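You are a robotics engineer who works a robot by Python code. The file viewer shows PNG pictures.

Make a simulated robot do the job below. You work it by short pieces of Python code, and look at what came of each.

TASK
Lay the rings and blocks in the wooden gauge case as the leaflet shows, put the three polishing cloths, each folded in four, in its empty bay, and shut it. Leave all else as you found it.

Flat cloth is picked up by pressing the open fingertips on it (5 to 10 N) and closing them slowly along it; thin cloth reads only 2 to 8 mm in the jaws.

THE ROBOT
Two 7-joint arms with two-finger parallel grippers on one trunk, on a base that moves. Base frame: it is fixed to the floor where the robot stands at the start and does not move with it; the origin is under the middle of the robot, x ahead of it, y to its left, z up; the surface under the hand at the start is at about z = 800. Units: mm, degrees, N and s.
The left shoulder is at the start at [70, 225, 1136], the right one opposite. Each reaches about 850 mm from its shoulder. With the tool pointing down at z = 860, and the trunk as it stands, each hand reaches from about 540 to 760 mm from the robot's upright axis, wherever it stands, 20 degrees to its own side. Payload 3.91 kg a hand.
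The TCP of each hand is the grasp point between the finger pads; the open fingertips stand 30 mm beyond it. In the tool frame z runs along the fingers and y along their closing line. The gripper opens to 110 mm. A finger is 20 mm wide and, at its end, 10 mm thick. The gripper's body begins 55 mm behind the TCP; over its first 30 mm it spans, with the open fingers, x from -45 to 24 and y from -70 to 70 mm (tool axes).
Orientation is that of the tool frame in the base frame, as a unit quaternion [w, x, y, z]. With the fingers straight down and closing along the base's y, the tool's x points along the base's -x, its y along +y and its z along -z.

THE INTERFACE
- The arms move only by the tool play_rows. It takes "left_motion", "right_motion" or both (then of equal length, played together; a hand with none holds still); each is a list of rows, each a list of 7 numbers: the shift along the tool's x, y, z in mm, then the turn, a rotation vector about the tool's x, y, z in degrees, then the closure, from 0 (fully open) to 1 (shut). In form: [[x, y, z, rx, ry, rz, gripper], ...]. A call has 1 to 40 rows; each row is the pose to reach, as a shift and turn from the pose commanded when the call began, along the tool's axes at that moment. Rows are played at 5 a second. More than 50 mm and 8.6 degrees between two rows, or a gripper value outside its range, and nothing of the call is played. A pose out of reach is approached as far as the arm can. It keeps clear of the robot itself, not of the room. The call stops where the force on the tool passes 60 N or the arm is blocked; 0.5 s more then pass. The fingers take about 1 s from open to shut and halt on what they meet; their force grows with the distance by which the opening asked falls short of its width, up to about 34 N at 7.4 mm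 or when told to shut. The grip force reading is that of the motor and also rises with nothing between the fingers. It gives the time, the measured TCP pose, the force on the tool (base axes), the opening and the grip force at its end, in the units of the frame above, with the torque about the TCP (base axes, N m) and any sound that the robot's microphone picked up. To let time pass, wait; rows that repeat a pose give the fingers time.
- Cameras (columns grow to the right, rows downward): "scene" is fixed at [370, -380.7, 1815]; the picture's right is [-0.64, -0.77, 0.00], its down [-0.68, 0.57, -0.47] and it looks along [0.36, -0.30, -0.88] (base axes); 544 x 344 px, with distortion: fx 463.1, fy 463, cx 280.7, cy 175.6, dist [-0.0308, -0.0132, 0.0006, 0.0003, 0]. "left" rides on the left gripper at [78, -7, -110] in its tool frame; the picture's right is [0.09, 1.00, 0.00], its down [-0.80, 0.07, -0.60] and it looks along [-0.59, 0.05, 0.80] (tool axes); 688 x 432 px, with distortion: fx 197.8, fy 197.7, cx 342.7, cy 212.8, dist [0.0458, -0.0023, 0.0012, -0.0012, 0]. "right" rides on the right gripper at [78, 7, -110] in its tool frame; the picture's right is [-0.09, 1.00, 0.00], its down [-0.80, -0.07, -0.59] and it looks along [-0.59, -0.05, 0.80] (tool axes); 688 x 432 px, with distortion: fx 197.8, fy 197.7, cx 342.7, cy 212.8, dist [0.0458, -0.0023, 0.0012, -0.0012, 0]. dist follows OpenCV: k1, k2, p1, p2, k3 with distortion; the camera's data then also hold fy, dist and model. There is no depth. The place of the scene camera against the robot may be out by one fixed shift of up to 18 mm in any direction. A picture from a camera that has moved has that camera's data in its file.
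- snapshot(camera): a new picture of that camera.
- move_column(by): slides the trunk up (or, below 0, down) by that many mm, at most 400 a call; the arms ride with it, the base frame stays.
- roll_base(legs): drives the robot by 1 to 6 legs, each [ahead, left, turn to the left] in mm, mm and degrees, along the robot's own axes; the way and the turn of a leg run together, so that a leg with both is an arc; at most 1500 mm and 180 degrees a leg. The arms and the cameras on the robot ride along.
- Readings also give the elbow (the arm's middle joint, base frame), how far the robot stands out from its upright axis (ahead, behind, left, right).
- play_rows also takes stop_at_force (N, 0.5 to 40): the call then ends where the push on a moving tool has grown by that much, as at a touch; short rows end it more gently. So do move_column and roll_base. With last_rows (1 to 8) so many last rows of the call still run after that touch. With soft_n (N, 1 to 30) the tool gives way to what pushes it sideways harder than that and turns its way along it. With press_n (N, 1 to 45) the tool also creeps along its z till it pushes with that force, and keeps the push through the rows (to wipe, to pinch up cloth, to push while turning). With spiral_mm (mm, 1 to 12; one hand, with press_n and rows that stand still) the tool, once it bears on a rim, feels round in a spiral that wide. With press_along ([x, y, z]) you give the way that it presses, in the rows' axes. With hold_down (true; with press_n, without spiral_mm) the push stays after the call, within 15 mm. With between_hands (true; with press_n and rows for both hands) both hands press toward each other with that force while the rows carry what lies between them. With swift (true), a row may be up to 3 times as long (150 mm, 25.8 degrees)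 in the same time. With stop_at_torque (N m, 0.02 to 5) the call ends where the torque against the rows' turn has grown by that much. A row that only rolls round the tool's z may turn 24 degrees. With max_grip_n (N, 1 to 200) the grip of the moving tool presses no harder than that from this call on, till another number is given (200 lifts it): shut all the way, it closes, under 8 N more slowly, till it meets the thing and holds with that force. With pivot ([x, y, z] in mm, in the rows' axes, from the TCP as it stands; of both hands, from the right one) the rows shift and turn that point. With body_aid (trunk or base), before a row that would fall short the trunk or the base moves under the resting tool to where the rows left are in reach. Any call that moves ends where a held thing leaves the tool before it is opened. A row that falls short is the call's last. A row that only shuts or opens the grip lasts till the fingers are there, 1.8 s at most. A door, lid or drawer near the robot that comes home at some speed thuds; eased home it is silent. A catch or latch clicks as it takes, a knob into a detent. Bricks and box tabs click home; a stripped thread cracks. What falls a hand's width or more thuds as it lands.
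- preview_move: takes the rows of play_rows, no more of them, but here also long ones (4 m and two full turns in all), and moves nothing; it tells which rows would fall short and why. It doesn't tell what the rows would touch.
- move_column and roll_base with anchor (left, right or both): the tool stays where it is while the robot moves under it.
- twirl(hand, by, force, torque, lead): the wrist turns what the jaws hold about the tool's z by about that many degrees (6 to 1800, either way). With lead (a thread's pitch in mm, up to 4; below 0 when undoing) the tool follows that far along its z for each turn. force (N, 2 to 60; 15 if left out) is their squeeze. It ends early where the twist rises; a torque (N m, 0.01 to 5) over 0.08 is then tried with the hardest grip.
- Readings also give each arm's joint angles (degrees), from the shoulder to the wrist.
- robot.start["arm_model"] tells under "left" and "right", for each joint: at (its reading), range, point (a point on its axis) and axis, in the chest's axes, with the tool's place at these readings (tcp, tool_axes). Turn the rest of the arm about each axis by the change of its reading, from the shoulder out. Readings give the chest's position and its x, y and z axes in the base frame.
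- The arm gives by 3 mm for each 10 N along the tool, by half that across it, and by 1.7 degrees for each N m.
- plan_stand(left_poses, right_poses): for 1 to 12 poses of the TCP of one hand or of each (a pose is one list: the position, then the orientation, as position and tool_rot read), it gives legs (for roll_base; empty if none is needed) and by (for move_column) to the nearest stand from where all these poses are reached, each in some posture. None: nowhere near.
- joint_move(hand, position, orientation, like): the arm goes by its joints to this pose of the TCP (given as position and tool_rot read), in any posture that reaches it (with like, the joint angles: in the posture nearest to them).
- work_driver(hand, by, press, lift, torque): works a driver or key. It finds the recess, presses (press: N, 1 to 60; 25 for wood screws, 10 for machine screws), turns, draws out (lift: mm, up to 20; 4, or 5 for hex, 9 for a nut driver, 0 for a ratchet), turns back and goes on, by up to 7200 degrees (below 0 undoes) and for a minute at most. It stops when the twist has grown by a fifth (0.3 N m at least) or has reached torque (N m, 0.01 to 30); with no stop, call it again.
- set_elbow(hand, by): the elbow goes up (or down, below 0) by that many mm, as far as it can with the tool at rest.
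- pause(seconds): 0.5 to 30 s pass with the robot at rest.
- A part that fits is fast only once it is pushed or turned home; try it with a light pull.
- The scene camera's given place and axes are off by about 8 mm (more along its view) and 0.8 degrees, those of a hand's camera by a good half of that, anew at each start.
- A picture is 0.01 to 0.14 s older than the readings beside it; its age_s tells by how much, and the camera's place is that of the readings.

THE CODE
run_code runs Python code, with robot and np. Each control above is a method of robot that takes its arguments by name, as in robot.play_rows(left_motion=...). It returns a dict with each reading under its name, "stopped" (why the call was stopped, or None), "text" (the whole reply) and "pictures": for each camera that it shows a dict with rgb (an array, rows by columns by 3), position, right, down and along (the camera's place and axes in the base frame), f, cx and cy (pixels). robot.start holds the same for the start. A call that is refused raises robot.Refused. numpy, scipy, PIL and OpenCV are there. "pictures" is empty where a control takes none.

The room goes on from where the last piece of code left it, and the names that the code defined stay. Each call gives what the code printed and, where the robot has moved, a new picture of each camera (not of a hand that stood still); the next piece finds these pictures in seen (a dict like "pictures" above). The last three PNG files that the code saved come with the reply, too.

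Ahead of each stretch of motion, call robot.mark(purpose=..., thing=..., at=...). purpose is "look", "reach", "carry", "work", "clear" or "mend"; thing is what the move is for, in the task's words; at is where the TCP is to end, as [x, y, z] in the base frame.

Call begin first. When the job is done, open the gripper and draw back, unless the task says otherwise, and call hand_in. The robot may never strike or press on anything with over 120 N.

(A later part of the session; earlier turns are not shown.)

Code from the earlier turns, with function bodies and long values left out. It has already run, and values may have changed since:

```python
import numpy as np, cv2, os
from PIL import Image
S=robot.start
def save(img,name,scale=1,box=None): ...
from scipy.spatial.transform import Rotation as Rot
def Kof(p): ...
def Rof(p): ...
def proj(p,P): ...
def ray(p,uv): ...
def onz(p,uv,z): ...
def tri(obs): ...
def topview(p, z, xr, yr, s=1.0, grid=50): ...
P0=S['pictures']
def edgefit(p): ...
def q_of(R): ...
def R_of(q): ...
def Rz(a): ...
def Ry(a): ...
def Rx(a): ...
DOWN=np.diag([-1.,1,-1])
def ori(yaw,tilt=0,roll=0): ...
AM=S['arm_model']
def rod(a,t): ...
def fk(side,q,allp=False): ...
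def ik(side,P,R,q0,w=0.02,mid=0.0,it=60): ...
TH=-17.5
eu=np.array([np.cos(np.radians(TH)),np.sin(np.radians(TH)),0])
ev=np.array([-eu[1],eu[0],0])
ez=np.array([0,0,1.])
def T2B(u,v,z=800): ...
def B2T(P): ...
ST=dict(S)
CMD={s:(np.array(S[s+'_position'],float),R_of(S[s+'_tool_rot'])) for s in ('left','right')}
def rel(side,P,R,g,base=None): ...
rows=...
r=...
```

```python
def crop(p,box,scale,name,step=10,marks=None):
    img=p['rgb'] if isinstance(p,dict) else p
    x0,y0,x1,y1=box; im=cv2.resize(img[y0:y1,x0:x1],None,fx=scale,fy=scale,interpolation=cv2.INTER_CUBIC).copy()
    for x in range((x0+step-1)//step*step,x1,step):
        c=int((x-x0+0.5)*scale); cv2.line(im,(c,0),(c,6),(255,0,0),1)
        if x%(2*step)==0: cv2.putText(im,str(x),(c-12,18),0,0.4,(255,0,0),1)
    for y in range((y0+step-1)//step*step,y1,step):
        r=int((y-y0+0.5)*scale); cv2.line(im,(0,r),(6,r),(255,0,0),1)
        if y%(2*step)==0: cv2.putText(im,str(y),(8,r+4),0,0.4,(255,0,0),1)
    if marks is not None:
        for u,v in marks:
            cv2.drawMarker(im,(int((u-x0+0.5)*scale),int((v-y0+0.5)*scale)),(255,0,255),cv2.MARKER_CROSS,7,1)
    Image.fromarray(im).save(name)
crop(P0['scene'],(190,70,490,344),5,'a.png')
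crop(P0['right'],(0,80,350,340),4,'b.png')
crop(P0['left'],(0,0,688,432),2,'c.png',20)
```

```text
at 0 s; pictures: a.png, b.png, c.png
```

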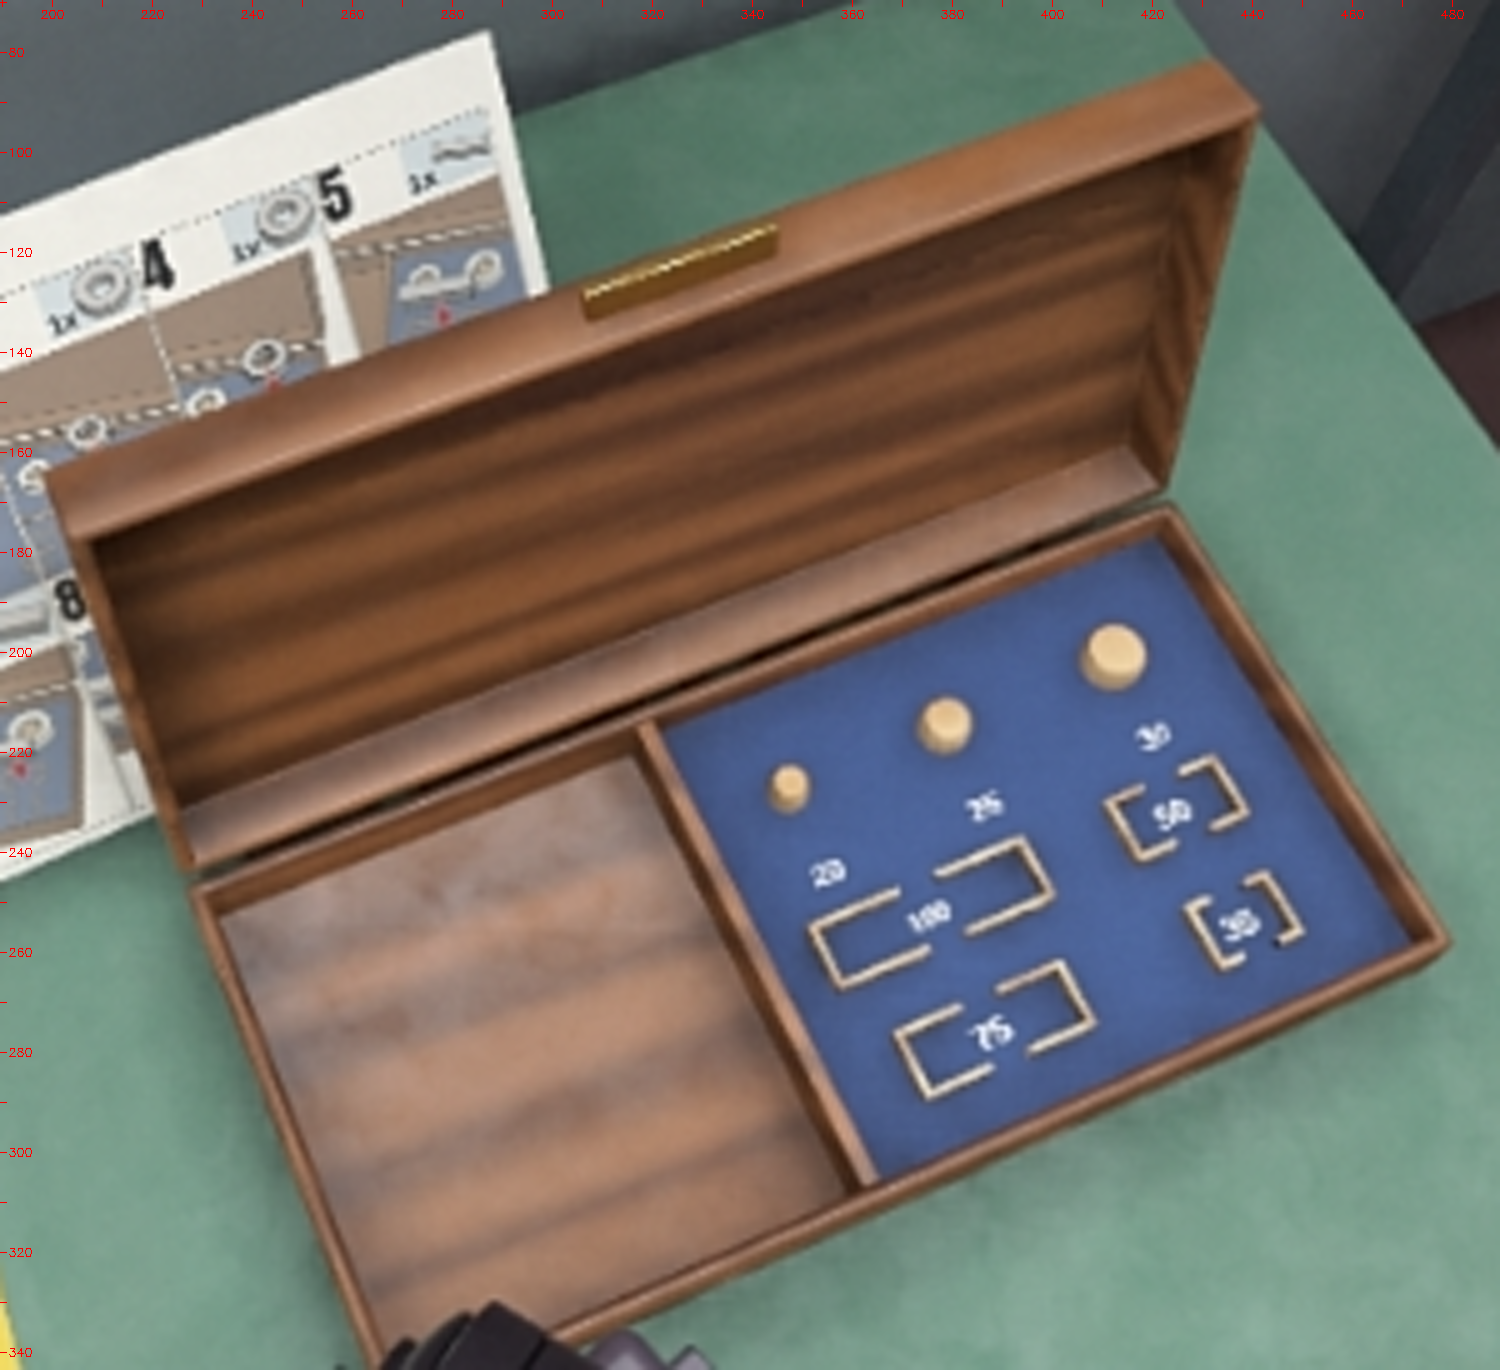

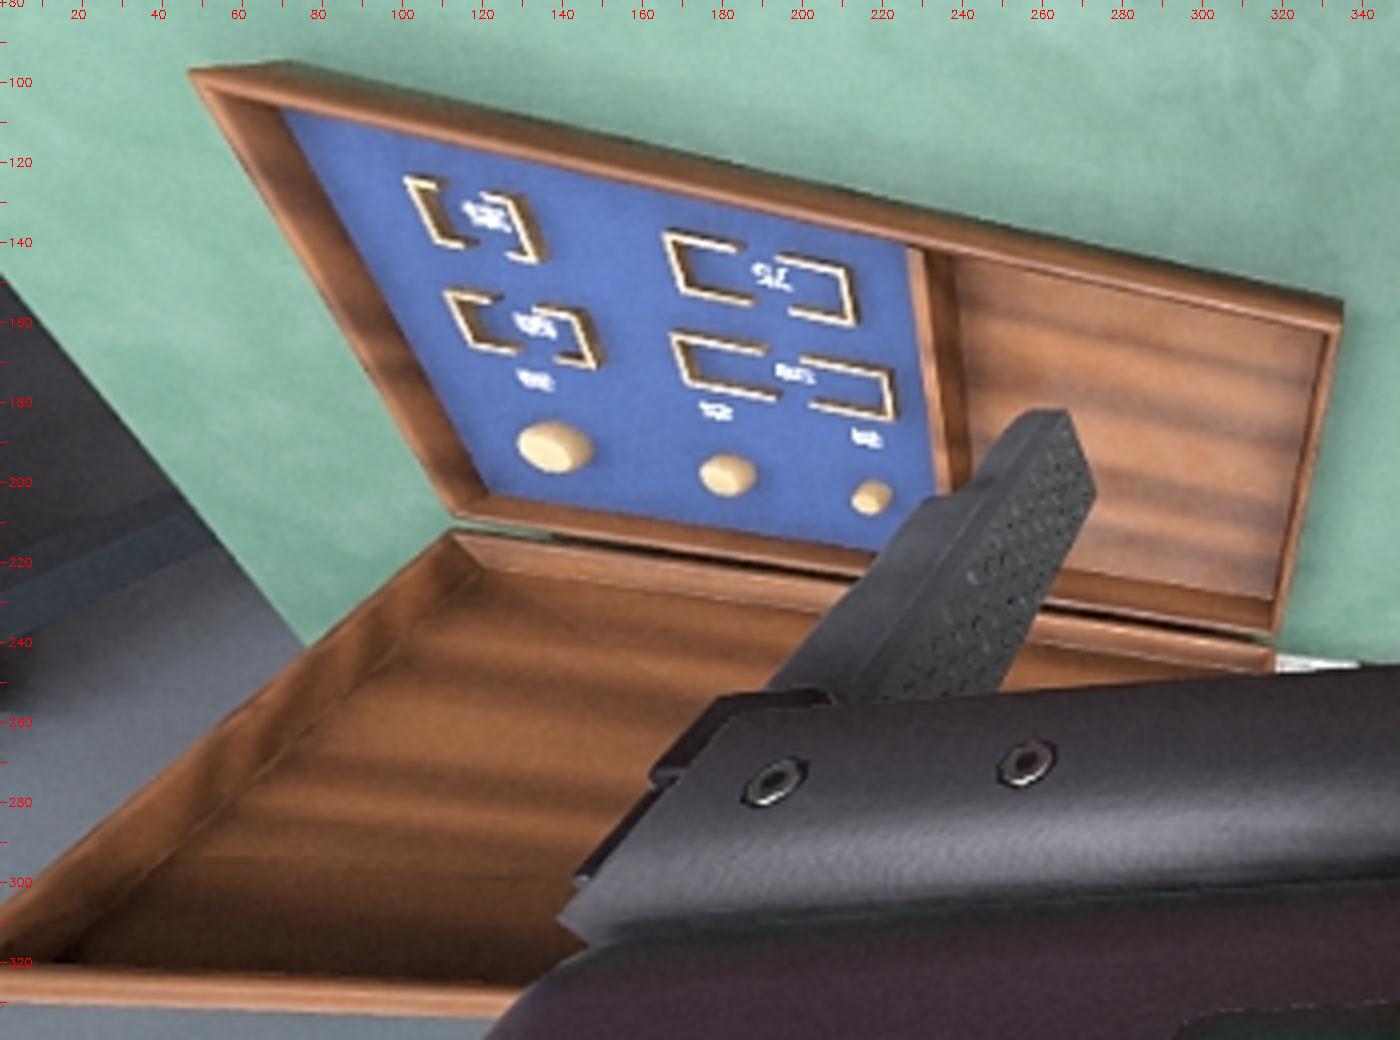

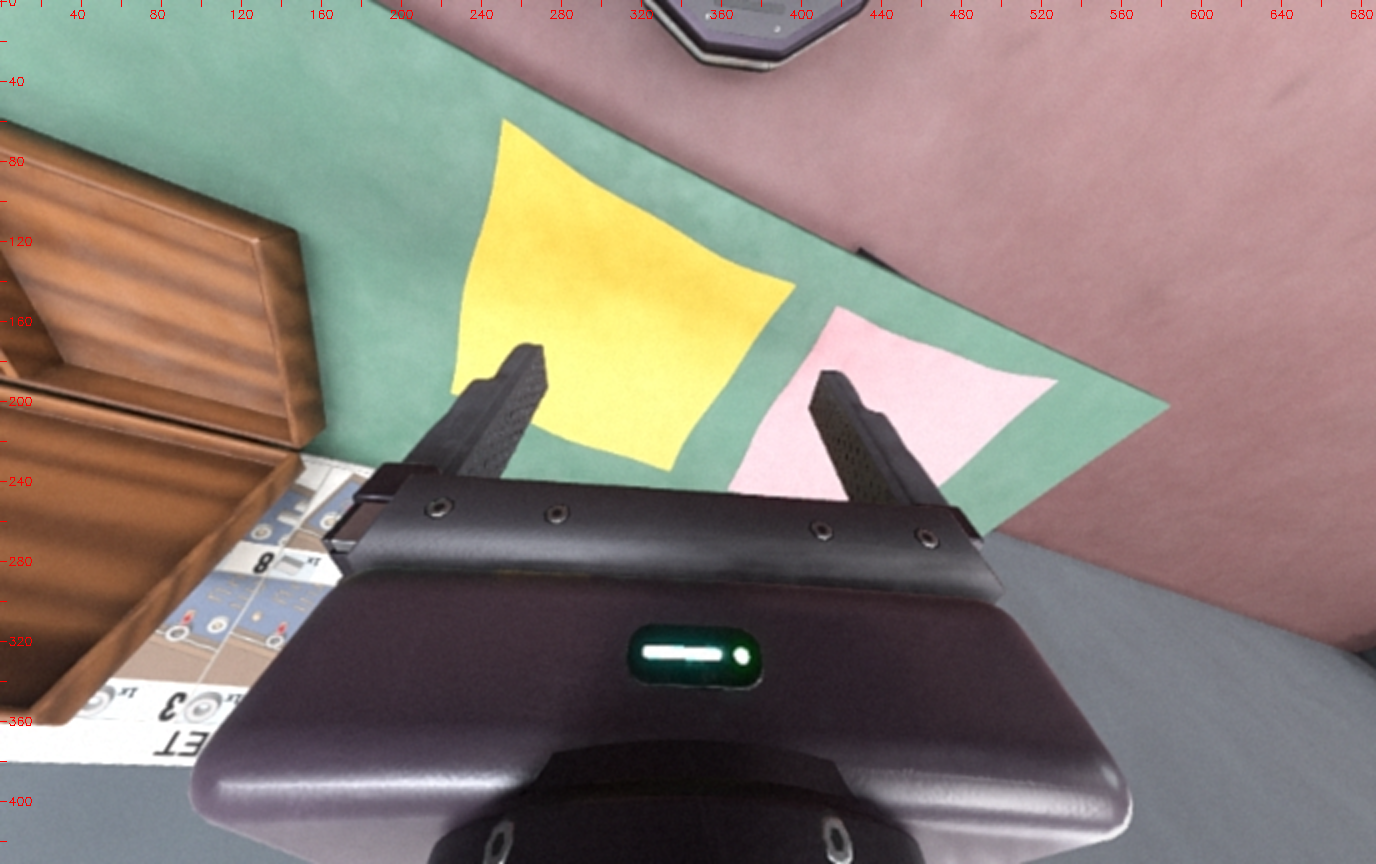

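```python
sc=lambda X,Y:(190+X/5-0.5,70+Y/5-0.5)
rc=lambda X,Y:(X/4-0.5,80+Y/4-0.5)
lc=lambda X,Y:(X/2-0.5,Y/2-0.5)
F={'rimFR':[(P0['scene'],sc(1450,942)),(P0['right'],rc(190,72))],
'rimBR':[(P0['scene'],sc(1170,500)),(P0['right'],rc(452,517))],
'rimBL':[(P0['scene'],sc(190,885)),(P0['right'],rc(1280,637)),(P0['left'],lc(303,447))],
'botFL':[(P0['right'],rc(1343,300)),(P0['left'],lc(297,230))],
'rimFL':[(P0['right'],rc(1343,330)),(P0['left'],lc(262,240))],
'lidBL':[(P0['scene'],sc(190,865)),(P0['right'],rc(1277,650)),(P0['left'],lc(300,455))],
'lidBR':[(P0['scene'],sc(1168,490)),(P0['right'],rc(452,530))],
'lidTLback':[(P0['scene'],sc(45,472)),(P0['left'],lc(65,723))],
'p20':[(P0['scene'],sc(790,781)),(P0['right'],rc(868,500))],
'p25':[(P0['scene'],sc(947,719)),(P0['right'],rc(722,477))],
'p30':[(P0['scene'],sc(1117,649)),(P0['right'],rc(548,447))],
's100a':[(P0['scene'],sc(812,927)),(P0['right'],rc(890,417))],
's100c':[(P0['scene'],sc(1052,895)),(P0['right'],rc(672,336))],
's75a':[(P0['scene'],sc(897,1032)),(P0['right'],rc(851,323))],
's75c':[(P0['scene'],sc(1092,1022)),(P0['right'],rc(666,233))],
's50a':[(P0['scene'],sc(1107,803)),(P0['right'],rc(594,367))],
's50c':[(P0['scene'],sc(1245,812)),(P0['right'],rc(446,291))],
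's30a':[(P0['scene'],sc(1187,908)),(P0['right'],rc(533,262))],
's30c':[(P0['scene'],sc(1300,935)),(P0['right'],rc(407,178))],
'bayBL':[(P0['scene'],sc(218,918)),(P0['right'],rc(1272,598)),(P0['left'],lc(283,414))],
}
for k,o in F.items():
    X,e=tri(o);print(k,B2T(X),e)
# lid's top corners from the scene camera, on the planes of its sides
def onplane(p,uv,n,d):
    r=ray(p,uv)[0];t=(d-p['position']@n)/(r@n);return p['position']+t*r
for n,uv,v in (('TLfront',sc(75,540),-268),('TLback',sc(45,472),-268),('TRfront',sc(1260,108),-772),('TRback',sc(1212,60),-772)):
    print(n,B2T(onplane(P0['scene'],uv,ev,v)))
```

```text
rimFR [ 584.2 -779.8  830.5] [4.5, 4.5]
rimBR [ 825.4 -777.6  834.3] [3.7, 3.7]
rimBL [ 823.7 -271.6  828.1] [4.1, 5.0, 6.2]
botFL [ 574.5 -269.6  796.3] [1.1, 1.1]
rimFL [ 576.  -268.   834.4] [2.3, 2.3]
lidBL [ 831.6 -272.8  833.3] [4.1, 5.9, 5.2]
lidBR [ 829. -775.  841.] [2.4, 2.4]
lidTLback [ 913.2 -274.6 1061.1] [3.8, 3.8]
p20 [ 773.4 -548.1  813.8] [2.0, 2.0]
p25 [ 770.7 -628.7  819.1] [3.0, 3.0]
p30 [ 770.8 -721.2  818.5] [3.9, 3.9]
s100a [ 706.9 -527.   811.5] [2.4, 2.4]
s100c [ 676.3 -632.2  817.7] [3.1, 3.1]
s75a [ 649.4 -540.7  809.5] [2.6, 2.6]
s75c [ 618.3 -621.8  812.6] [3.7, 3.7]
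s50a [ 704.4 -675.9  821.2] [3.1, 3.1]
s50c [ 675.2 -733.3  820. ] [4.3, 4.3]
s30a [ 645.9 -683.6  822. ] [3.6, 3.6]
s30c [ 615.1 -724.   821.6] [3.8, 3.8]
bayBL [ 796.6 -284.3  820.4] [14.8, 6.6, 17.4]
TLfront [ 786.8 -268.  1237.2]
TLback [ 836.2 -268.  1194.8]
TRfront [ 880.4 -772.  1076.4]
TRback [ 913.2 -772.  1069.2]
at 0 s; pictures: none, as the robot has not moved
```

```python
import time
rng=np.random.default_rng(0)
def toriT(yaw,tilt=0,roll=0): return ori(TH+yaw,tilt,roll)
def chest_of(ua,va,h,z): return T2B(ua,va,z),Rz(TH+h)
def ikW(side,ch,P,R,q0,**k):
    c,Rc=ch; return ik(side,Rc.T@(np.asarray(P)-c),Rc.T@R,q0,**k)
def margin(side,q):
    r=np.array(AM[side]['range']); return np.minimum(q-r[:,0],r[:,1]-q)
seeds=[[40,30,0,60,0,-90,0],[30,60,-50,60,30,-60,0],[70,70,-90,50,60,0,0],[120,40,-120,60,0,70,-120],[0,70,60,40,0,-70,60],[60,10,0,40,0,-90,-90],[60,10,0,40,0,-90,90]]
def best(side,ch,P,R):
    out=[]
    for s in seeds:
        q,e,a=ikW(side,ch,P,R,s,mid=3,it=40)
        if e<1 and a<0.5: out.append((margin(side,q).min(),q))
    return sorted(out,key=lambda t:-t[0])
tg={'r1':(841,152,835,0),'r2':(893,260,835,0),'b75':(1026,137,835,-90),'b100':(967,74,835,-90),'b30':(846,4,835,-90),
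'p20':(771,-548,850,0),'p30':(771,-721,850,0),'s100':(691,-580,850,-90),'s75':(634,-581,850,-90),'s30':(630,-704,850,-90)}
t=time.time()
for st in [(260,-280,-45,1100),(280,-330,-30,1136),(260,-280,-45,1180)]:
    ch=chest_of(*st);print(st)
    for k,(u,v,z,y) in tg.items():
        b=best('left',ch,T2B(u,v,z),toriT(y))
        print('  ',k,[(round(m),q.round().astype(int).tolist()) for m,q in b[:2]])
print(time.time()-t)
```

```text
(260, -280, -45, 1100)
   r1 [(6, [69, 122, -87, 79, -78, 14, 93])]
   r2 [(15, [25, 99, -76, 28, -69, 48, 75]), (8, [0, 53, 91, 54, -5, -107, -41])]
   b75 [(19, [32, 66, 60, 25, -37, -96, -86]), (19, [34, 68, 57, 21, -41, -94, -82])]
   b100 [(5, [15, 99, -36, 53, -79, 19, 6]), (3, [19, 98, -37, 52, -81, 16, 4])]
   b30 [(23, [39, 123, -68, 103, -61, 19, 36])]
   p20 [(7, [121, 19, -140, 86, -54, 32, -161])]
   p30 [(9, [62, -14, -5, 39, -11, -102, 71]), (8, [62, -15, -8, 39, 3, -103, 59])]
   s100 [(7, [105, 21, -110, 86, -77, 16, 109])]
   s75 [(8, [106, 18, -109, 93, -76, 15, 119])]
   s30 []
(280, -330, -30, 1136)
   r1 [(3, [79, 103, -90, 71, -81, 6, 89])]
   r2 [(18, [22, 59, 70, 34, -46, -97, -4]), (16, [22, 57, 70, 38, -39, -99, -11])]
   b75 [(12, [59, 55, 25, 14, -9, -86, -110]), (11, [60, 55, 24, 13, -10, -86, -109])]
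   b100 [(7, [30, 34, 50, 64, -13, -108, -105]), (5, [34, 35, 57, 59, -41, -110, -83])]
   b30 [(7, [49, 100, -63, 95, -77, 5, 27])]
   p20 [(7, [118, 3, -140, 83, -45, 33, -159])]
   p30 []
   s100 [(7, [98, 7, -106, 82, -77, 10, 105])]
   s75 []
   s30 []
(260, -280, -45, 1180)
   r1 [(8, [93, 120, -107, 73, -76, 2, 88]), (4, [2, 25, 85, 85, -2, -111, -39])]
   r2 [(21, [-5, 55, 99, 38, -40, -94, -10]), (19, [-3, 53, 97, 42, -31, -96, -18])]
   b75 [(20, [28, 60, 58, 22, -12, -86, -108]), (15, [29, 64, 55, 17, -22, -84, -98])]
   b100 [(12, [40, 91, -64, 48, -72, 16, 5]), (11, [15, 35, 69, 66, -10, -104, -108])]
   b30 [(32, [40, 114, -78, 99, -52, 13, 37])]
   p20 [(8, [110, 19, -139, 82, -50, 24, -161]), (2, [26, -2, -8, 87, 4, -113, 49])]
   p30 [(10, [61, -13, -7, 29, -12, -91, 72]), (9, [60, -14, -8, 30, -2, -91, 63])]
   s100 [(6, [90, 21, -102, 80, -78, 2, 104]), (1, [21, -6, -16, 92, 1, -114, -29])]
   s75 [(3, [86, 19, -97, 86, -81, -3, 112])]
   s30 [(6, [39, -17, -30, 63, 27, -106, -37]), (6, [37, -17, -26, 65, 12, -105, -26])]
2.24019193649292
at 0 s; pictures: none, as the robot has not moved
```

```python
RNG=np.array(AM['left']['range'])
def vRx(a):
    c,s=np.cos(a),np.sin(a);o=np.ones_like(a);z=0*a
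    return np.stack([np.stack([o,z,z],-1),np.stack([z,c,-s],-1),np.stack([z,s,c],-1)],-2)
def vRy(a):
    c,s=np.cos(a),np.sin(a);o=np.ones_like(a);z=0*a
    return np.stack([np.stack([c,z,s],-1),np.stack([z,o,z],-1),np.stack([-s,z,c],-1)],-2)
MIR=np.diag([1.,-1,1])
def aik(side,P,R,n=57):
    # all postures (rows of 7 angles) for a pose in the chest's axes
    P=np.array(P,float)
    if side=='right': P=MIR@P+np.array([0,4.6,-0.8]);R=MIR@R@MIR
    Sh=np.array([66.5,227.3,0]);tz=R[:,2];W=P-190*tz;d=Sh-W;D=np.linalg.norm(d)
    q5=np.radians(np.linspace(-84,84,n))
    w=np.stack([-20+0*q5,75*np.sin(q5),-285-75*np.cos(q5)],-1)  # elbow->wrist in forearm axes
    e=np.array([20.,0,-300])
    # D^2=|e|^2+|w|^2+2 e.(Ry(-q4) w)
    A=e[0]*w[:,0]+e[2]*w[:,2];B=-e[0]*w[:,2]+e[2]*w[:,0]
    C=(D*D-e@e-(w*w).sum(1))/2;c=C/np.hypot(A,B);ok=np.abs(c)<=1
    q4=np.arctan2(B,A)+np.arccos(np.clip(c,-1,1))
    R45=vRy(-q4)@vRx(q5)
    s=-np.einsum('nji,nj->ni',R45,e+np.einsum('nij,nj->ni',vRy(-q4),w))  # wrist->shoulder in link5 axes
    # tool z in link5 axes: Ry(-q6)(0,0,-1)=(sin q6,0,-cos q6)
    k=(tz@d)/np.hypot(s[:,0],s[:,2]);ok&=np.abs(k)<=1
    ph=np.arctan2(s[:,0],-s[:,2]);out=[]
    for sg in (1,-1):
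        q6=ph+sg*np.arccos(np.clip(k,-1,1));q6=(q6+np.pi)%(2*np.pi)-np.pi
        t5=np.stack([np.sin(q6),0*q6,-np.cos(q6)],-1)
        def fr(a,b):
            b=b-(a*b).sum(-1,keepdims=True)*a;b=b/np.linalg.norm(b,axis=-1,keepdims=True);return np.stack([a,b,np.cross(a,b)],-1)
        R5=fr(tz,d)@np.swapaxes(fr(t5,s),1,2)
        M=np.swapaxes(R5@vRy(-q6),1,2)@R@DOWN;q7=np.arctan2(M[:,1,0],M[:,0,0])
        U=R5@np.swapaxes(R45,1,2) # = Ry(-q1)Rx(q2)Rz(q3)
        for br in (0,1):
            q2=np.arcsin(np.clip(-U[:,1,2],-1,1));q1=-np.arctan2(U[:,0,2],U[:,2,2]);q3=np.arctan2(U[:,1,0],U[:,1,1])
            if br: q2=np.pi-q2;q1=q1+np.pi;q3=q3+np.pi
            Q=np.degrees(np.stack([q1,q2,q3,q4,q5,q6,q7],-1));Q=(Q+180)%360-180
            out.append(Q[ok])
    Q=np.vstack(out)
    m=np.minimum(Q-RNG[:,0],RNG[:,1]-Q).min(1)
    return Q[m>=0],m[m>=0]
for s in ('left','right'):
    P,R=fk(s,AM[s]['at']);Q,m=aik(s,P,R,169);i=np.abs(Q-AM[s]['at']).sum(1).argmin();print(Q[i],AM[s]['at'])
def aikW(side,ch,P,R,n=57):
    c,Rc=ch;return aik(side,Rc.T@(np.asarray(P)-c),Rc.T@R,n)
t=time.time();res=[]
for side,hs,yb in (('left',(-30,-45,-60,-75),-90),('left',(-30,-45,-60,-75),90),('right',(15,30,45,60),-90),('right',(15,30,45,60),90)):
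  for h in hs:
    for ua in (260,320):
      for va in range(-450,100,50):
        for z in (1136,1200,1260,1320):
            ch=chest_of(ua,va,h,z);ms=[]
            for k,(u,v,zz,y) in tg.items():
                Q,m=aikW(side,ch,T2B(u,v,zz),toriT(yb if y else 0),29)
                ms.append(m.max() if len(m) else -1)
                if ms[-1]<5: break
            if min(ms)>=5: res.append((min(ms),side,yb,ua,va,h,z,np.round(ms)))
print(time.time()-t)
res.sort(key=lambda r:-r[0])
for r in res[:25]: print(r)
```

```text
[ 156.   -10.1 -131.5   88.8  -28.    64.8 -157.5] [155.88, -10.25, -131.65, 88.8, -27.77, 64.84, -157.38]
[  3.3 144.5   7.2 103.  -84.   54.8 108.2] [3.19, 144.49, 7.01, 103.04, -83.76, 54.88, 108.33]
2.6326234340667725
(np.float64(19.40449622386923), 'left', -90, 320, -250, -60, 1320, array([25., 27., 26., 51., 42., 19., 23., 24., 24., 23.]))
(np.float64(19.40449622386923), 'left', 90, 320, -250, -60, 1320, array([25., 27., 26., 51., 42., 19., 23., 24., 24., 23.]))
(np.float64(16.317874430147867), 'left', -90, 320, -250, -60, 1200, array([25., 19., 47., 36., 33., 16., 17., 21., 23., 22.]))
(np.float64(16.317874430147867), 'left', 90, 320, -250, -60, 1200, array([25., 19., 47., 36., 33., 16., 17., 21., 23., 22.]))
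(np.float64(15.73204509101032), 'left', -90, 320, -200, -60, 1136, array([19., 21., 32., 36., 23., 16., 19., 18., 22., 18.]))
(np.float64(15.73204509101032), 'left', 90, 320, -200, -60, 1136, array([19., 21., 32., 36., 23., 16., 19., 18., 22., 18.]))
(np.float64(15.661344391158039), 'right', -90, 320, -100, 45, 1260, array([16., 22., 22., 24., 24., 33., 29., 39., 30., 24.]))
(np.float64(15.661344391158039), 'right', 90, 320, -100, 45, 1260, array([16., 22., 22., 24., 24., 33., 29., 39., 30., 24.]))
(np.float64(15.462482053060285), 'left', -90, 320, -200, -60, 1200, array([25., 20., 40., 40., 28., 15., 20., 22., 24., 16.]))
(np.float64(15.462482053060285), 'left', 90, 320, -200, -60, 1200, array([25., 20., 40., 40., 28., 15., 20., 22., 24., 16.]))
(np.float64(15.01540858369765), 'right', -90, 320, -150, 60, 1320, array([26., 26., 15., 31., 30., 19., 17., 20., 30., 27.]))
(np.float64(15.01540858369765), 'right', 90, 320, -150, 60, 1320, array([26., 26., 15., 31., 30., 19., 17., 20., 30., 27.]))
(np.float64(14.914540976298667), 'left', -90, 320, -250, -60, 1260, array([20., 29., 38., 41., 37., 15., 24., 24., 24., 24.]))
(np.float64(14.914540976298667), 'left', 90, 320, -250, -60, 1260, array([20., 29., 38., 41., 37., 15., 24., 24., 24., 24.]))
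(np.float64(14.100779684024786), 'left', -90, 320, -200, -60, 1260, array([28., 23., 49., 38., 31., 15., 17., 24., 24., 14.]))
(np.float64(14.100779684024786), 'left', 90, 320, -200, -60, 1260, array([28., 23., 49., 38., 31., 15., 17., 24., 24., 14.]))
(np.float64(13.891779399620162), 'left', -90, 320, -300, -60, 1260, array([16., 18., 23., 47., 39., 14., 18., 24., 24., 24.]))
(np.float64(13.891779399620162), 'left', 90, 320, -300, -60, 1260, array([16., 18., 23., 47., 39., 14., 18., 24., 24., 24.]))
(np.float64(13.648908954009187), 'left', -90, 320, -300, -60, 1136, array([18., 22., 31., 32., 31., 14., 14., 18., 20., 22.]))
(np.float64(13.648908954009187), 'left', 90, 320, -300, -60, 1136, array([18., 22., 30., 32., 31., 14., 14., 18., 20., 22.]))
(np.float64(13.572330114150205), 'right', -90, 320, -50, 45, 1260, array([14., 26., 30., 24., 24., 36., 23., 34., 30., 24.]))
(np.float64(13.572330114150205), 'right', 90, 320, -50, 45, 1260, array([14., 26., 32., 24., 24., 36., 23., 34., 30., 24.]))
(np.float64(13.087200014960786), 'left', -90, 260, -150, -75, 1200, array([13., 20., 26., 41., 36., 14., 26., 18., 18., 18.]))
(np.float64(13.087200014960786), 'left', 90, 260, -150, -75, 1200, array([13., 20., 27., 41., 36., 14., 26., 18., 18., 18.]))
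(np.float64(12.872810904193273), 'left', -90, 260, -150, -75, 1136, array([16., 13., 23., 33., 32., 14., 21., 16., 18., 16.]))
at 0 s; pictures: none, as the robot has not moved
```

```python
def fam(side,ch,P,R):
    Q,m=aikW(side,ch,P,R,57)
    if not len(Q): return 'none'
    out=[]
    for name,sel in (('q6<-30',Q[:,5]<-30),('mid',np.abs(Q[:,5])<=30),('q6>30',Q[:,5]>30)):
        if sel.any():
            i=np.where(sel)[0][m[sel].argmax()];out.append((round(m[i]),Q[i].round().astype(int).tolist()))
    return out
for side,st,yb in (('left',(320,-250,-60,1300),-90),('right',(320,-100,45,1260),-90),('right',(320,-100,45,1260),90)):
    ch=chest_of(*st);print(side,st,yb)
    for k,(u,v,z,y) in tg.items():
        print('  ',k,fam(side,ch,T2B(u,v,z),toriT(yb if y else 0)))
```

```text
left (320, -250, -60, 1300) -90
   r1 [(20, [-5, 13, 110, 81, 0, -95, -50]), (16, [1, 97, -123, 79, 33, 17, 156])]
   r2 [(28, [-17, 39, 119, 40, 15, -82, -67]), (12, [112, 110, 135, 35, 33, 42, 158])]
   b75 [(33, [-5, 45, 97, 35, 0, -81, -125]), (33, [-33, 82, -61, 35, 6, 49, 61])]
   b100 [(26, [-6, 29, 101, 60, -57, -89, -72]), (48, [-10, 99, -88, 69, 9, 29, 65])]
   b30 [(18, [0, -4, 94, 102, 0, -97, -124]), (38, [-5, 109, -91, 102, 6, 7, 60])]
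   p20 [(16, [7, 0, 2, 91, 0, -99, 58]), (13, [91, 36, -130, 87, -51, 3, -159])]
   p30 [(25, [52, 2, -13, 29, -48, -75, 114]), (13, [76, -9, 134, 17, 57, 36, -55])]
   s100 [(16, [6, -1, -10, 93, 0, -99, -20]), (26, [86, 28, -121, 87, -57, -2, 119])]
   s75 [(16, [3, -1, -18, 96, 0, -99, -12]), (25, [86, 22, -122, 90, -57, -4, 128])]
   s30 [(17, [37, -6, -15, 50, -66, -85, 52]), (24, [82, 1, -121, 53, -60, 11, 117])]
right (320, -100, 45, 1260) -90
   r1 [(16, [20, -1, -4, 79, 0, -99, 49]), (6, [97, 19, -140, 74, -45, 18, -166])]
   r2 [(22, [55, -1, -8, 25, -33, -79, 83])]
   b75 [(22, [55, 8, 6, 24, 0, -80, 125])]
   b100 [(22, [37, 4, 2, 54, 60, -93, 71]), (24, [85, 33, -121, 54, -60, 15, -109])]
   b30 [(12, [2, 0, 11, 101, 0, -103, 124]), (24, [88, 54, -118, 96, -60, -4, -94])]
   p20 [(10, [-1, 9, 99, 96, 0, -105, -54]), (33, [-11, 114, -97, 96, 18, 18, 138])]
   p30 [(29, [-13, 47, 111, 40, 54, -86, -113]), (15, [109, 121, -132, 27, -69, 18, 48]), (10, [97, 99, 133, 41, 51, 34, 162])]
   s100 [(10, [-2, 6, 111, 99, 0, -105, 24]), (39, [-27, 108, -102, 97, 39, 11, -131])]
   s75 [(9, [-1, 2, 119, 103, 0, -106, 16]), (36, [-26, 104, -110, 100, 45, 6, -136])]
   s30 [(15, [-14, 21, 126, 74, 0, -100, 12]), (24, [94, 97, 119, 65, 60, 13, -120])]
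right (320, -100, 45, 1260) 90
   r1 [(16, [20, -1, -4, 79, 0, -99, 49]), (6, [97, 19, -140, 74, -45, 18, -166])]
   r2 [(22, [55, -1, -8, 25, -33, -79, 83])]
   b75 [(22, [55, 8, 6, 24, 0, -80, -55])]
   b100 [(22, [36, 10, 18, 54, -60, -93, -5]), (24, [85, 33, -121, 54, -60, 15, 71])]
   b30 [(12, [2, 0, 11, 101, 0, -103, -56]), (24, [88, 54, -118, 96, -60, -4, 86])]
   p20 [(10, [-1, 9, 99, 96, 0, -105, -54]), (33, [-11, 114, -97, 96, 18, 18, 138])]
   p30 [(29, [-13, 47, 111, 40, 54, -86, -113]), (15, [109, 121, -132, 27, -69, 18, 48]), (10, [97, 99, 133, 41, 51, 34, 162])]
   s100 [(10, [-2, 6, 111, 99, 0, -105, -156]), (39, [-27, 108, -102, 97, 39, 11, 49])]
   s75 [(9, [-1, 3, 120, 103, -3, -106, -162]), (37, [-26, 104, -110, 100, 45, 6, 44])]
   s30 [(15, [-14, 22, 130, 74, -15, -100, -156]), (24, [94, 97, 119, 65, 60, 13, 60]), (3, [69, 136, -144, 73, -24, 30, -6])]
at 0 s; pictures: none, as the robot has not moved
```

```python
print('dz(shoulder-TCP) rows; horizontal distance cols; entry = wrist flexion q6')
ds=range(250,680,40);print('     ',list(ds))
for dz in range(200,640,40):
    row=[]
    for d in ds:
        Q,m=aik('left',[66.5+d,260,-dz],ori(0),57)
        sel=(Q[:,5]<-30)&(np.abs(Q[:,4])<1) if len(Q) else []
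        row.append(int(Q[sel][0,5]) if len(Q) and sel.any() else 0)
    print(dz,['%4d'%x for x in row])
```

```text
dz(shoulder-TCP) rows; horizontal distance cols; entry = wrist flexion q6
      [250, 290, 330, 370, 410, 450, 490, 530, 570, 610, 650]
200 ['   0', '   0', '   0', '   0', '   0', '   0', '   0', '   0', '   0', '-112', '-101']
240 ['   0', '   0', '   0', '   0', '   0', '   0', '   0', '   0', '   0', '-108', ' -97']
280 ['   0', '   0', '   0', '   0', '   0', '   0', '   0', '   0', '-110', '-103', ' -91']
320 ['   0', '   0', '   0', '   0', '   0', '   0', '-114', '-110', '-105', ' -98', '   0']
360 ['-112', '-113', '-114', '-114', '-112', '-111', '-108', '-104', ' -99', ' -92', '   0']
400 ['-104', '-106', '-107', '-107', '-106', '-105', '-102', ' -98', ' -93', ' -85', '   0']
440 [' -98', '-100', '-101', '-101', '-100', ' -98', ' -96', ' -92', ' -87', ' -74', '   0']
480 [' -91', ' -93', ' -94', ' -94', ' -94', ' -92', ' -90', ' -86', ' -79', '   0', '   0']
520 [' -85', ' -87', ' -88', ' -88', ' -87', ' -86', ' -83', ' -78', ' -66', '   0', '   0']
560 [' -79', ' -81', ' -81', ' -82', ' -81', ' -79', ' -75', ' -69', '   0', '   0', '   0']
600 [' -73', ' -74', ' -75', ' -75', ' -74', ' -71', ' -66', '   0', '   0', '   0', '   0']
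at 0 s; pictures: none, as the robot has not moved
```

```python
LOG=[]; PICS=[]
def upd(r):
    for k,v in r.items():
        if k not in ('pictures','text'): ST[k]=v
    for s in ('left','right'):
        if s+'_position' in r: CMD[s]=(np.array(r[s+'_position'],float),R_of(r[s+'_tool_rot']))
    LOG.append({k:v for k,v in r.items() if k!='pictures'})
    return r
def pose(s): return np.array(ST[s+'_position'],float),R_of(ST[s+'_tool_rot'])
def yawof(R):
    f=np.cross(R[:,1],ez); return (np.degrees(np.arctan2(f[1],f[0]))-TH+180)%360-180
def stand():
    x,y,h=ST['robot x, y, heading'];p=B2T([x,y,0]);return p[0],p[1],h-TH
def show(r=None,sides=('left','right')):
    print('t',ST['time'],'stopped',ST.get('stopped'),'stand',np.round(stand(),1),'chest z',ST['chest position'][2])
    if r is not None:
        for l in r['text'].split('\n'):
            if not any(l.startswith(a) for a in ('time','left_','right_','trunk tr','robot x','stands out','chest')): print('  |',l)
    for s in sides:
        P,R=pose(s)
        print(' ',s,'T',B2T(P),'yaw %.1f'%yawof(R),'z',np.round(B2T(R[:,2]),3).tolist(),'w',ST[s+'_gripper_width'],'gf',ST[s+'_grasp_force'],'F',B2T(ST[s+'_contact_force']),'q',np.round(ST[s+'_joint angles']).astype(int).tolist())
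def leg(p0,p1):
    d=np.array([p1[0]-p0[0],p1[1]-p0[1],0.]);a=p1[2]-p0[2]
    d=Rz(-p0[2]-a/2)@d
    if abs(a)>0.01: d*=np.radians(a/2)/np.sin(np.radians(a/2))
    return [float(d[0]),float(d[1]),float(a)]
def drive(*sts,**kw):
    p=stand();legs=[]
    for s in sts: legs.append(leg(p,s));p=s
    return upd(robot.roll_base(legs=legs,**kw))
def snap(cam):
    r=robot.snapshot(camera=cam);p=r['pictures'][cam]
    if cam!='scene': p['tcp']=pose(cam)
    p['cam']=cam;p['t']=ST['time'];p['id']=len(PICS);PICS.append(p);return p
for k in P0:
    P0[k]['cam']=k;P0[k]['t']=0;P0[k]['id']=len(PICS);PICS.append(P0[k])
    if k!='scene':P0[k]['tcp']=pose(k)
def mark(purpose,thing,P): robot.mark(purpose=purpose,thing=thing,at=[float(x) for x in P])
mark('reach','rings',T2B(436,65,1086))
r=drive((0,150,0));show(r)
pr=snap('right');pl=snap('left')
save(pr,'a.png',2);save(pl,'b.png',2)
```

```text
t 1.9 stopped None stand [ -7.4 145.7   1.4] chest z 1135.9
  left T [ 430.5   66.5 1086.3] yaw 1.1 z [-0.002, 0.002, -1.0] w 110.1 gf 0.0 F [-0.1 -0.3 -0.3] q [156, -10, -132, 89, -28, 65, -157]
  right T [ 380.7 -253.4 1146.6] yaw 1.1 z [-0.002, -0.002, -1.0] w 110.1 gf 0.1 F [-0.9  1.9  2.1] q [3, 144, 7, 103, -84, 55, 108]
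at 2 s; pictures: scene, right, left, a.png, b.png
```

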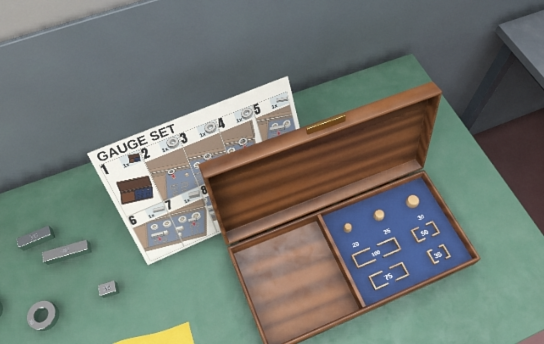

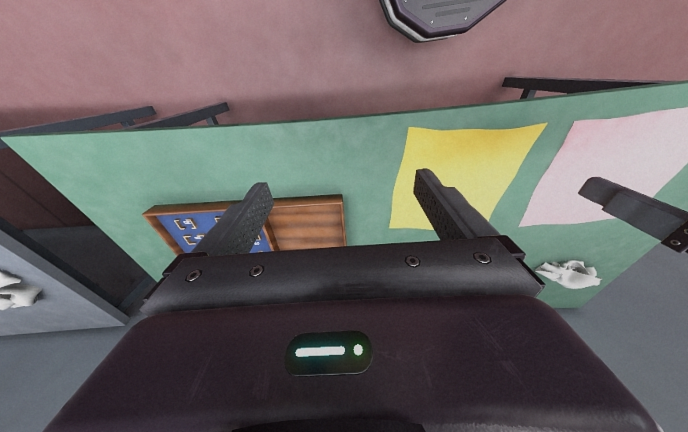

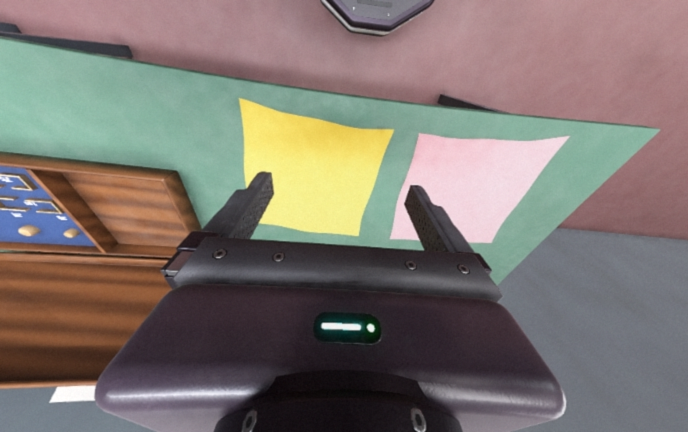

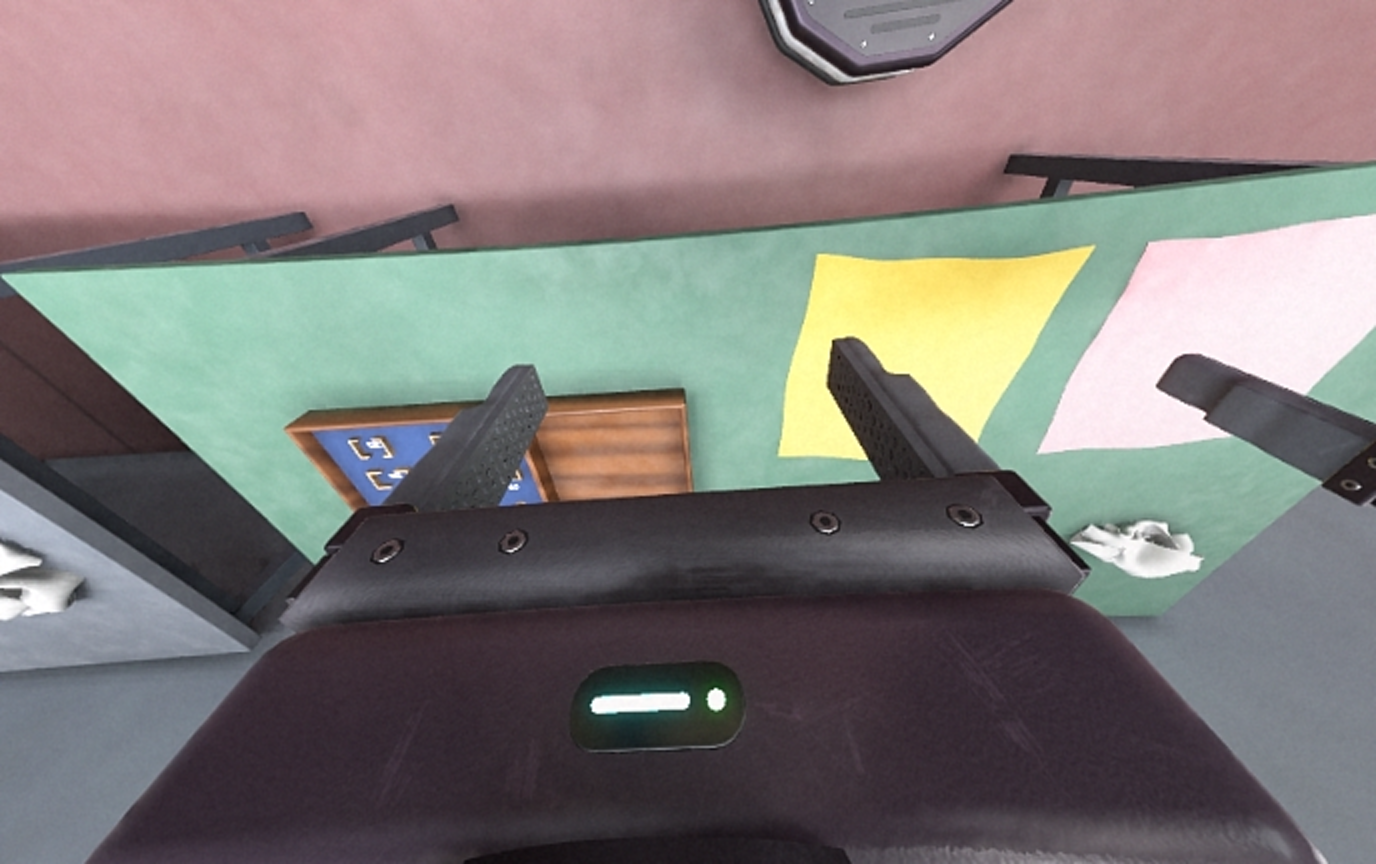

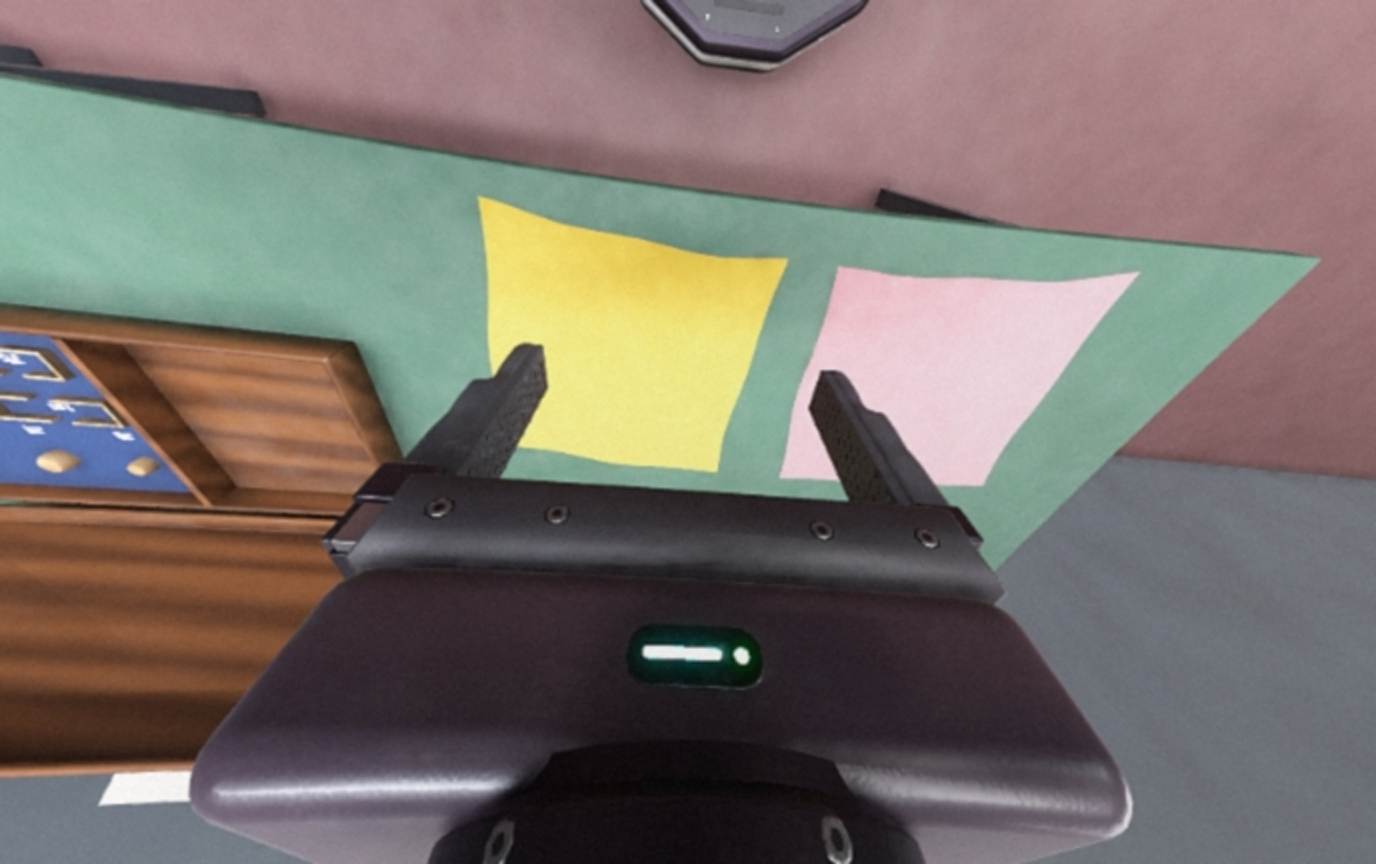

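```python
crop(pr,(510,230,640,320),10,'a.png')
crop(pr,(0,200,160,350),8,'b.png')
print('white',B2T(onz(pr,[(535,272),(601,283),(582,260),(575,288)],810)))
print('side',B2T(onz(pr,[(0,272),(42,291),(0,310),(128,325),(0,222),(0,336)],800)))
print('legs',B2T(onz(pr,[(503,78),(503,87),(227,102),(229,111),(153,106),(155,115)],0)))
print('table',B2T(onz(pr,[(1,138),(583,307),(158,280)],800)))
def topT(p,z,ur,vr,s=1.0,grid=50):
    us=np.arange(ur[1],ur[0],-1/s); vs=np.arange(vr[1],vr[0],-1/s)
    U,V=np.meshgrid(us,vs,indexing='ij')
    W=U.reshape(-1,1)*eu+V.reshape(-1,1)*ev+z*ez
    uv=proj(p,W).astype(np.float32)
    im=np.ascontiguousarray(cv2.remap(p['rgb'],uv[:,0].reshape(U.shape),uv[:,1].reshape(U.shape),cv2.INTER_CUBIC))
    if grid:
        ov=im.copy()
        for x in range(int(np.ceil(ur[0]/grid))*grid,int(ur[1])+1,grid):
            r=int(round((ur[1]-x)*s)); cv2.line(ov,(0,r),(im.shape[1],r),(255,255,255),1)
        for y in range(int(np.ceil(vr[0]/grid))*grid,int(vr[1])+1,grid):
            c=int(round((vr[1]-y)*s)); cv2.line(ov,(c,0),(c,im.shape[0]),(255,255,255),1)
        im=cv2.addWeighted(im,0.75,ov,0.25,0)
        for x in range(int(np.ceil(ur[0]/grid))*grid,int(ur[1])+1,grid): cv2.putText(im,str(x),(2,int(round((ur[1]-x)*s))-2),0,0.4,(255,0,0),1)
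        for y in range(int(np.ceil(vr[0]/grid))*grid,int(vr[1])+1,grid): cv2.putText(im,str(y),(int(round((vr[1]-y)*s))+2,12),0,0.4,(255,0,0),1)
    return im
save(topT(pl,800,(350,800),(-300,680),1.5,50),'c.png')
```

```text
white [[ 924.4  366.8  810. ]
 [ 991.7  603.7  810. ]
 [ 866.5  474.8  810. ]
 [1021.1  540.6  810. ]]
side [[  799.  -1394.7   800. ]
 [  912.  -1372.7   800. ]
 [ 1009.8 -1614.6   800. ]
 [ 1193.8 -1270.    800. ]
 [  604.9 -1189.6   800. ]
 [ 1204.5 -1816.5   800. ]]
legs [[  427.8   562.7     0. ]
 [  467.3   579.3     0. ]
 [  430.3  -892.7     0. ]
 [  473.5  -900.7     0. ]
 [  432.5 -1294.4     0. ]
 [  475.7 -1312.6     0. ]]
table [[ 396.7 -962.9  800. ]
 [1170.   659.3  800. ]
 [ 894.1 -958.8  800. ]]
at 2 s; pictures: a.png, b.png, c.png
```

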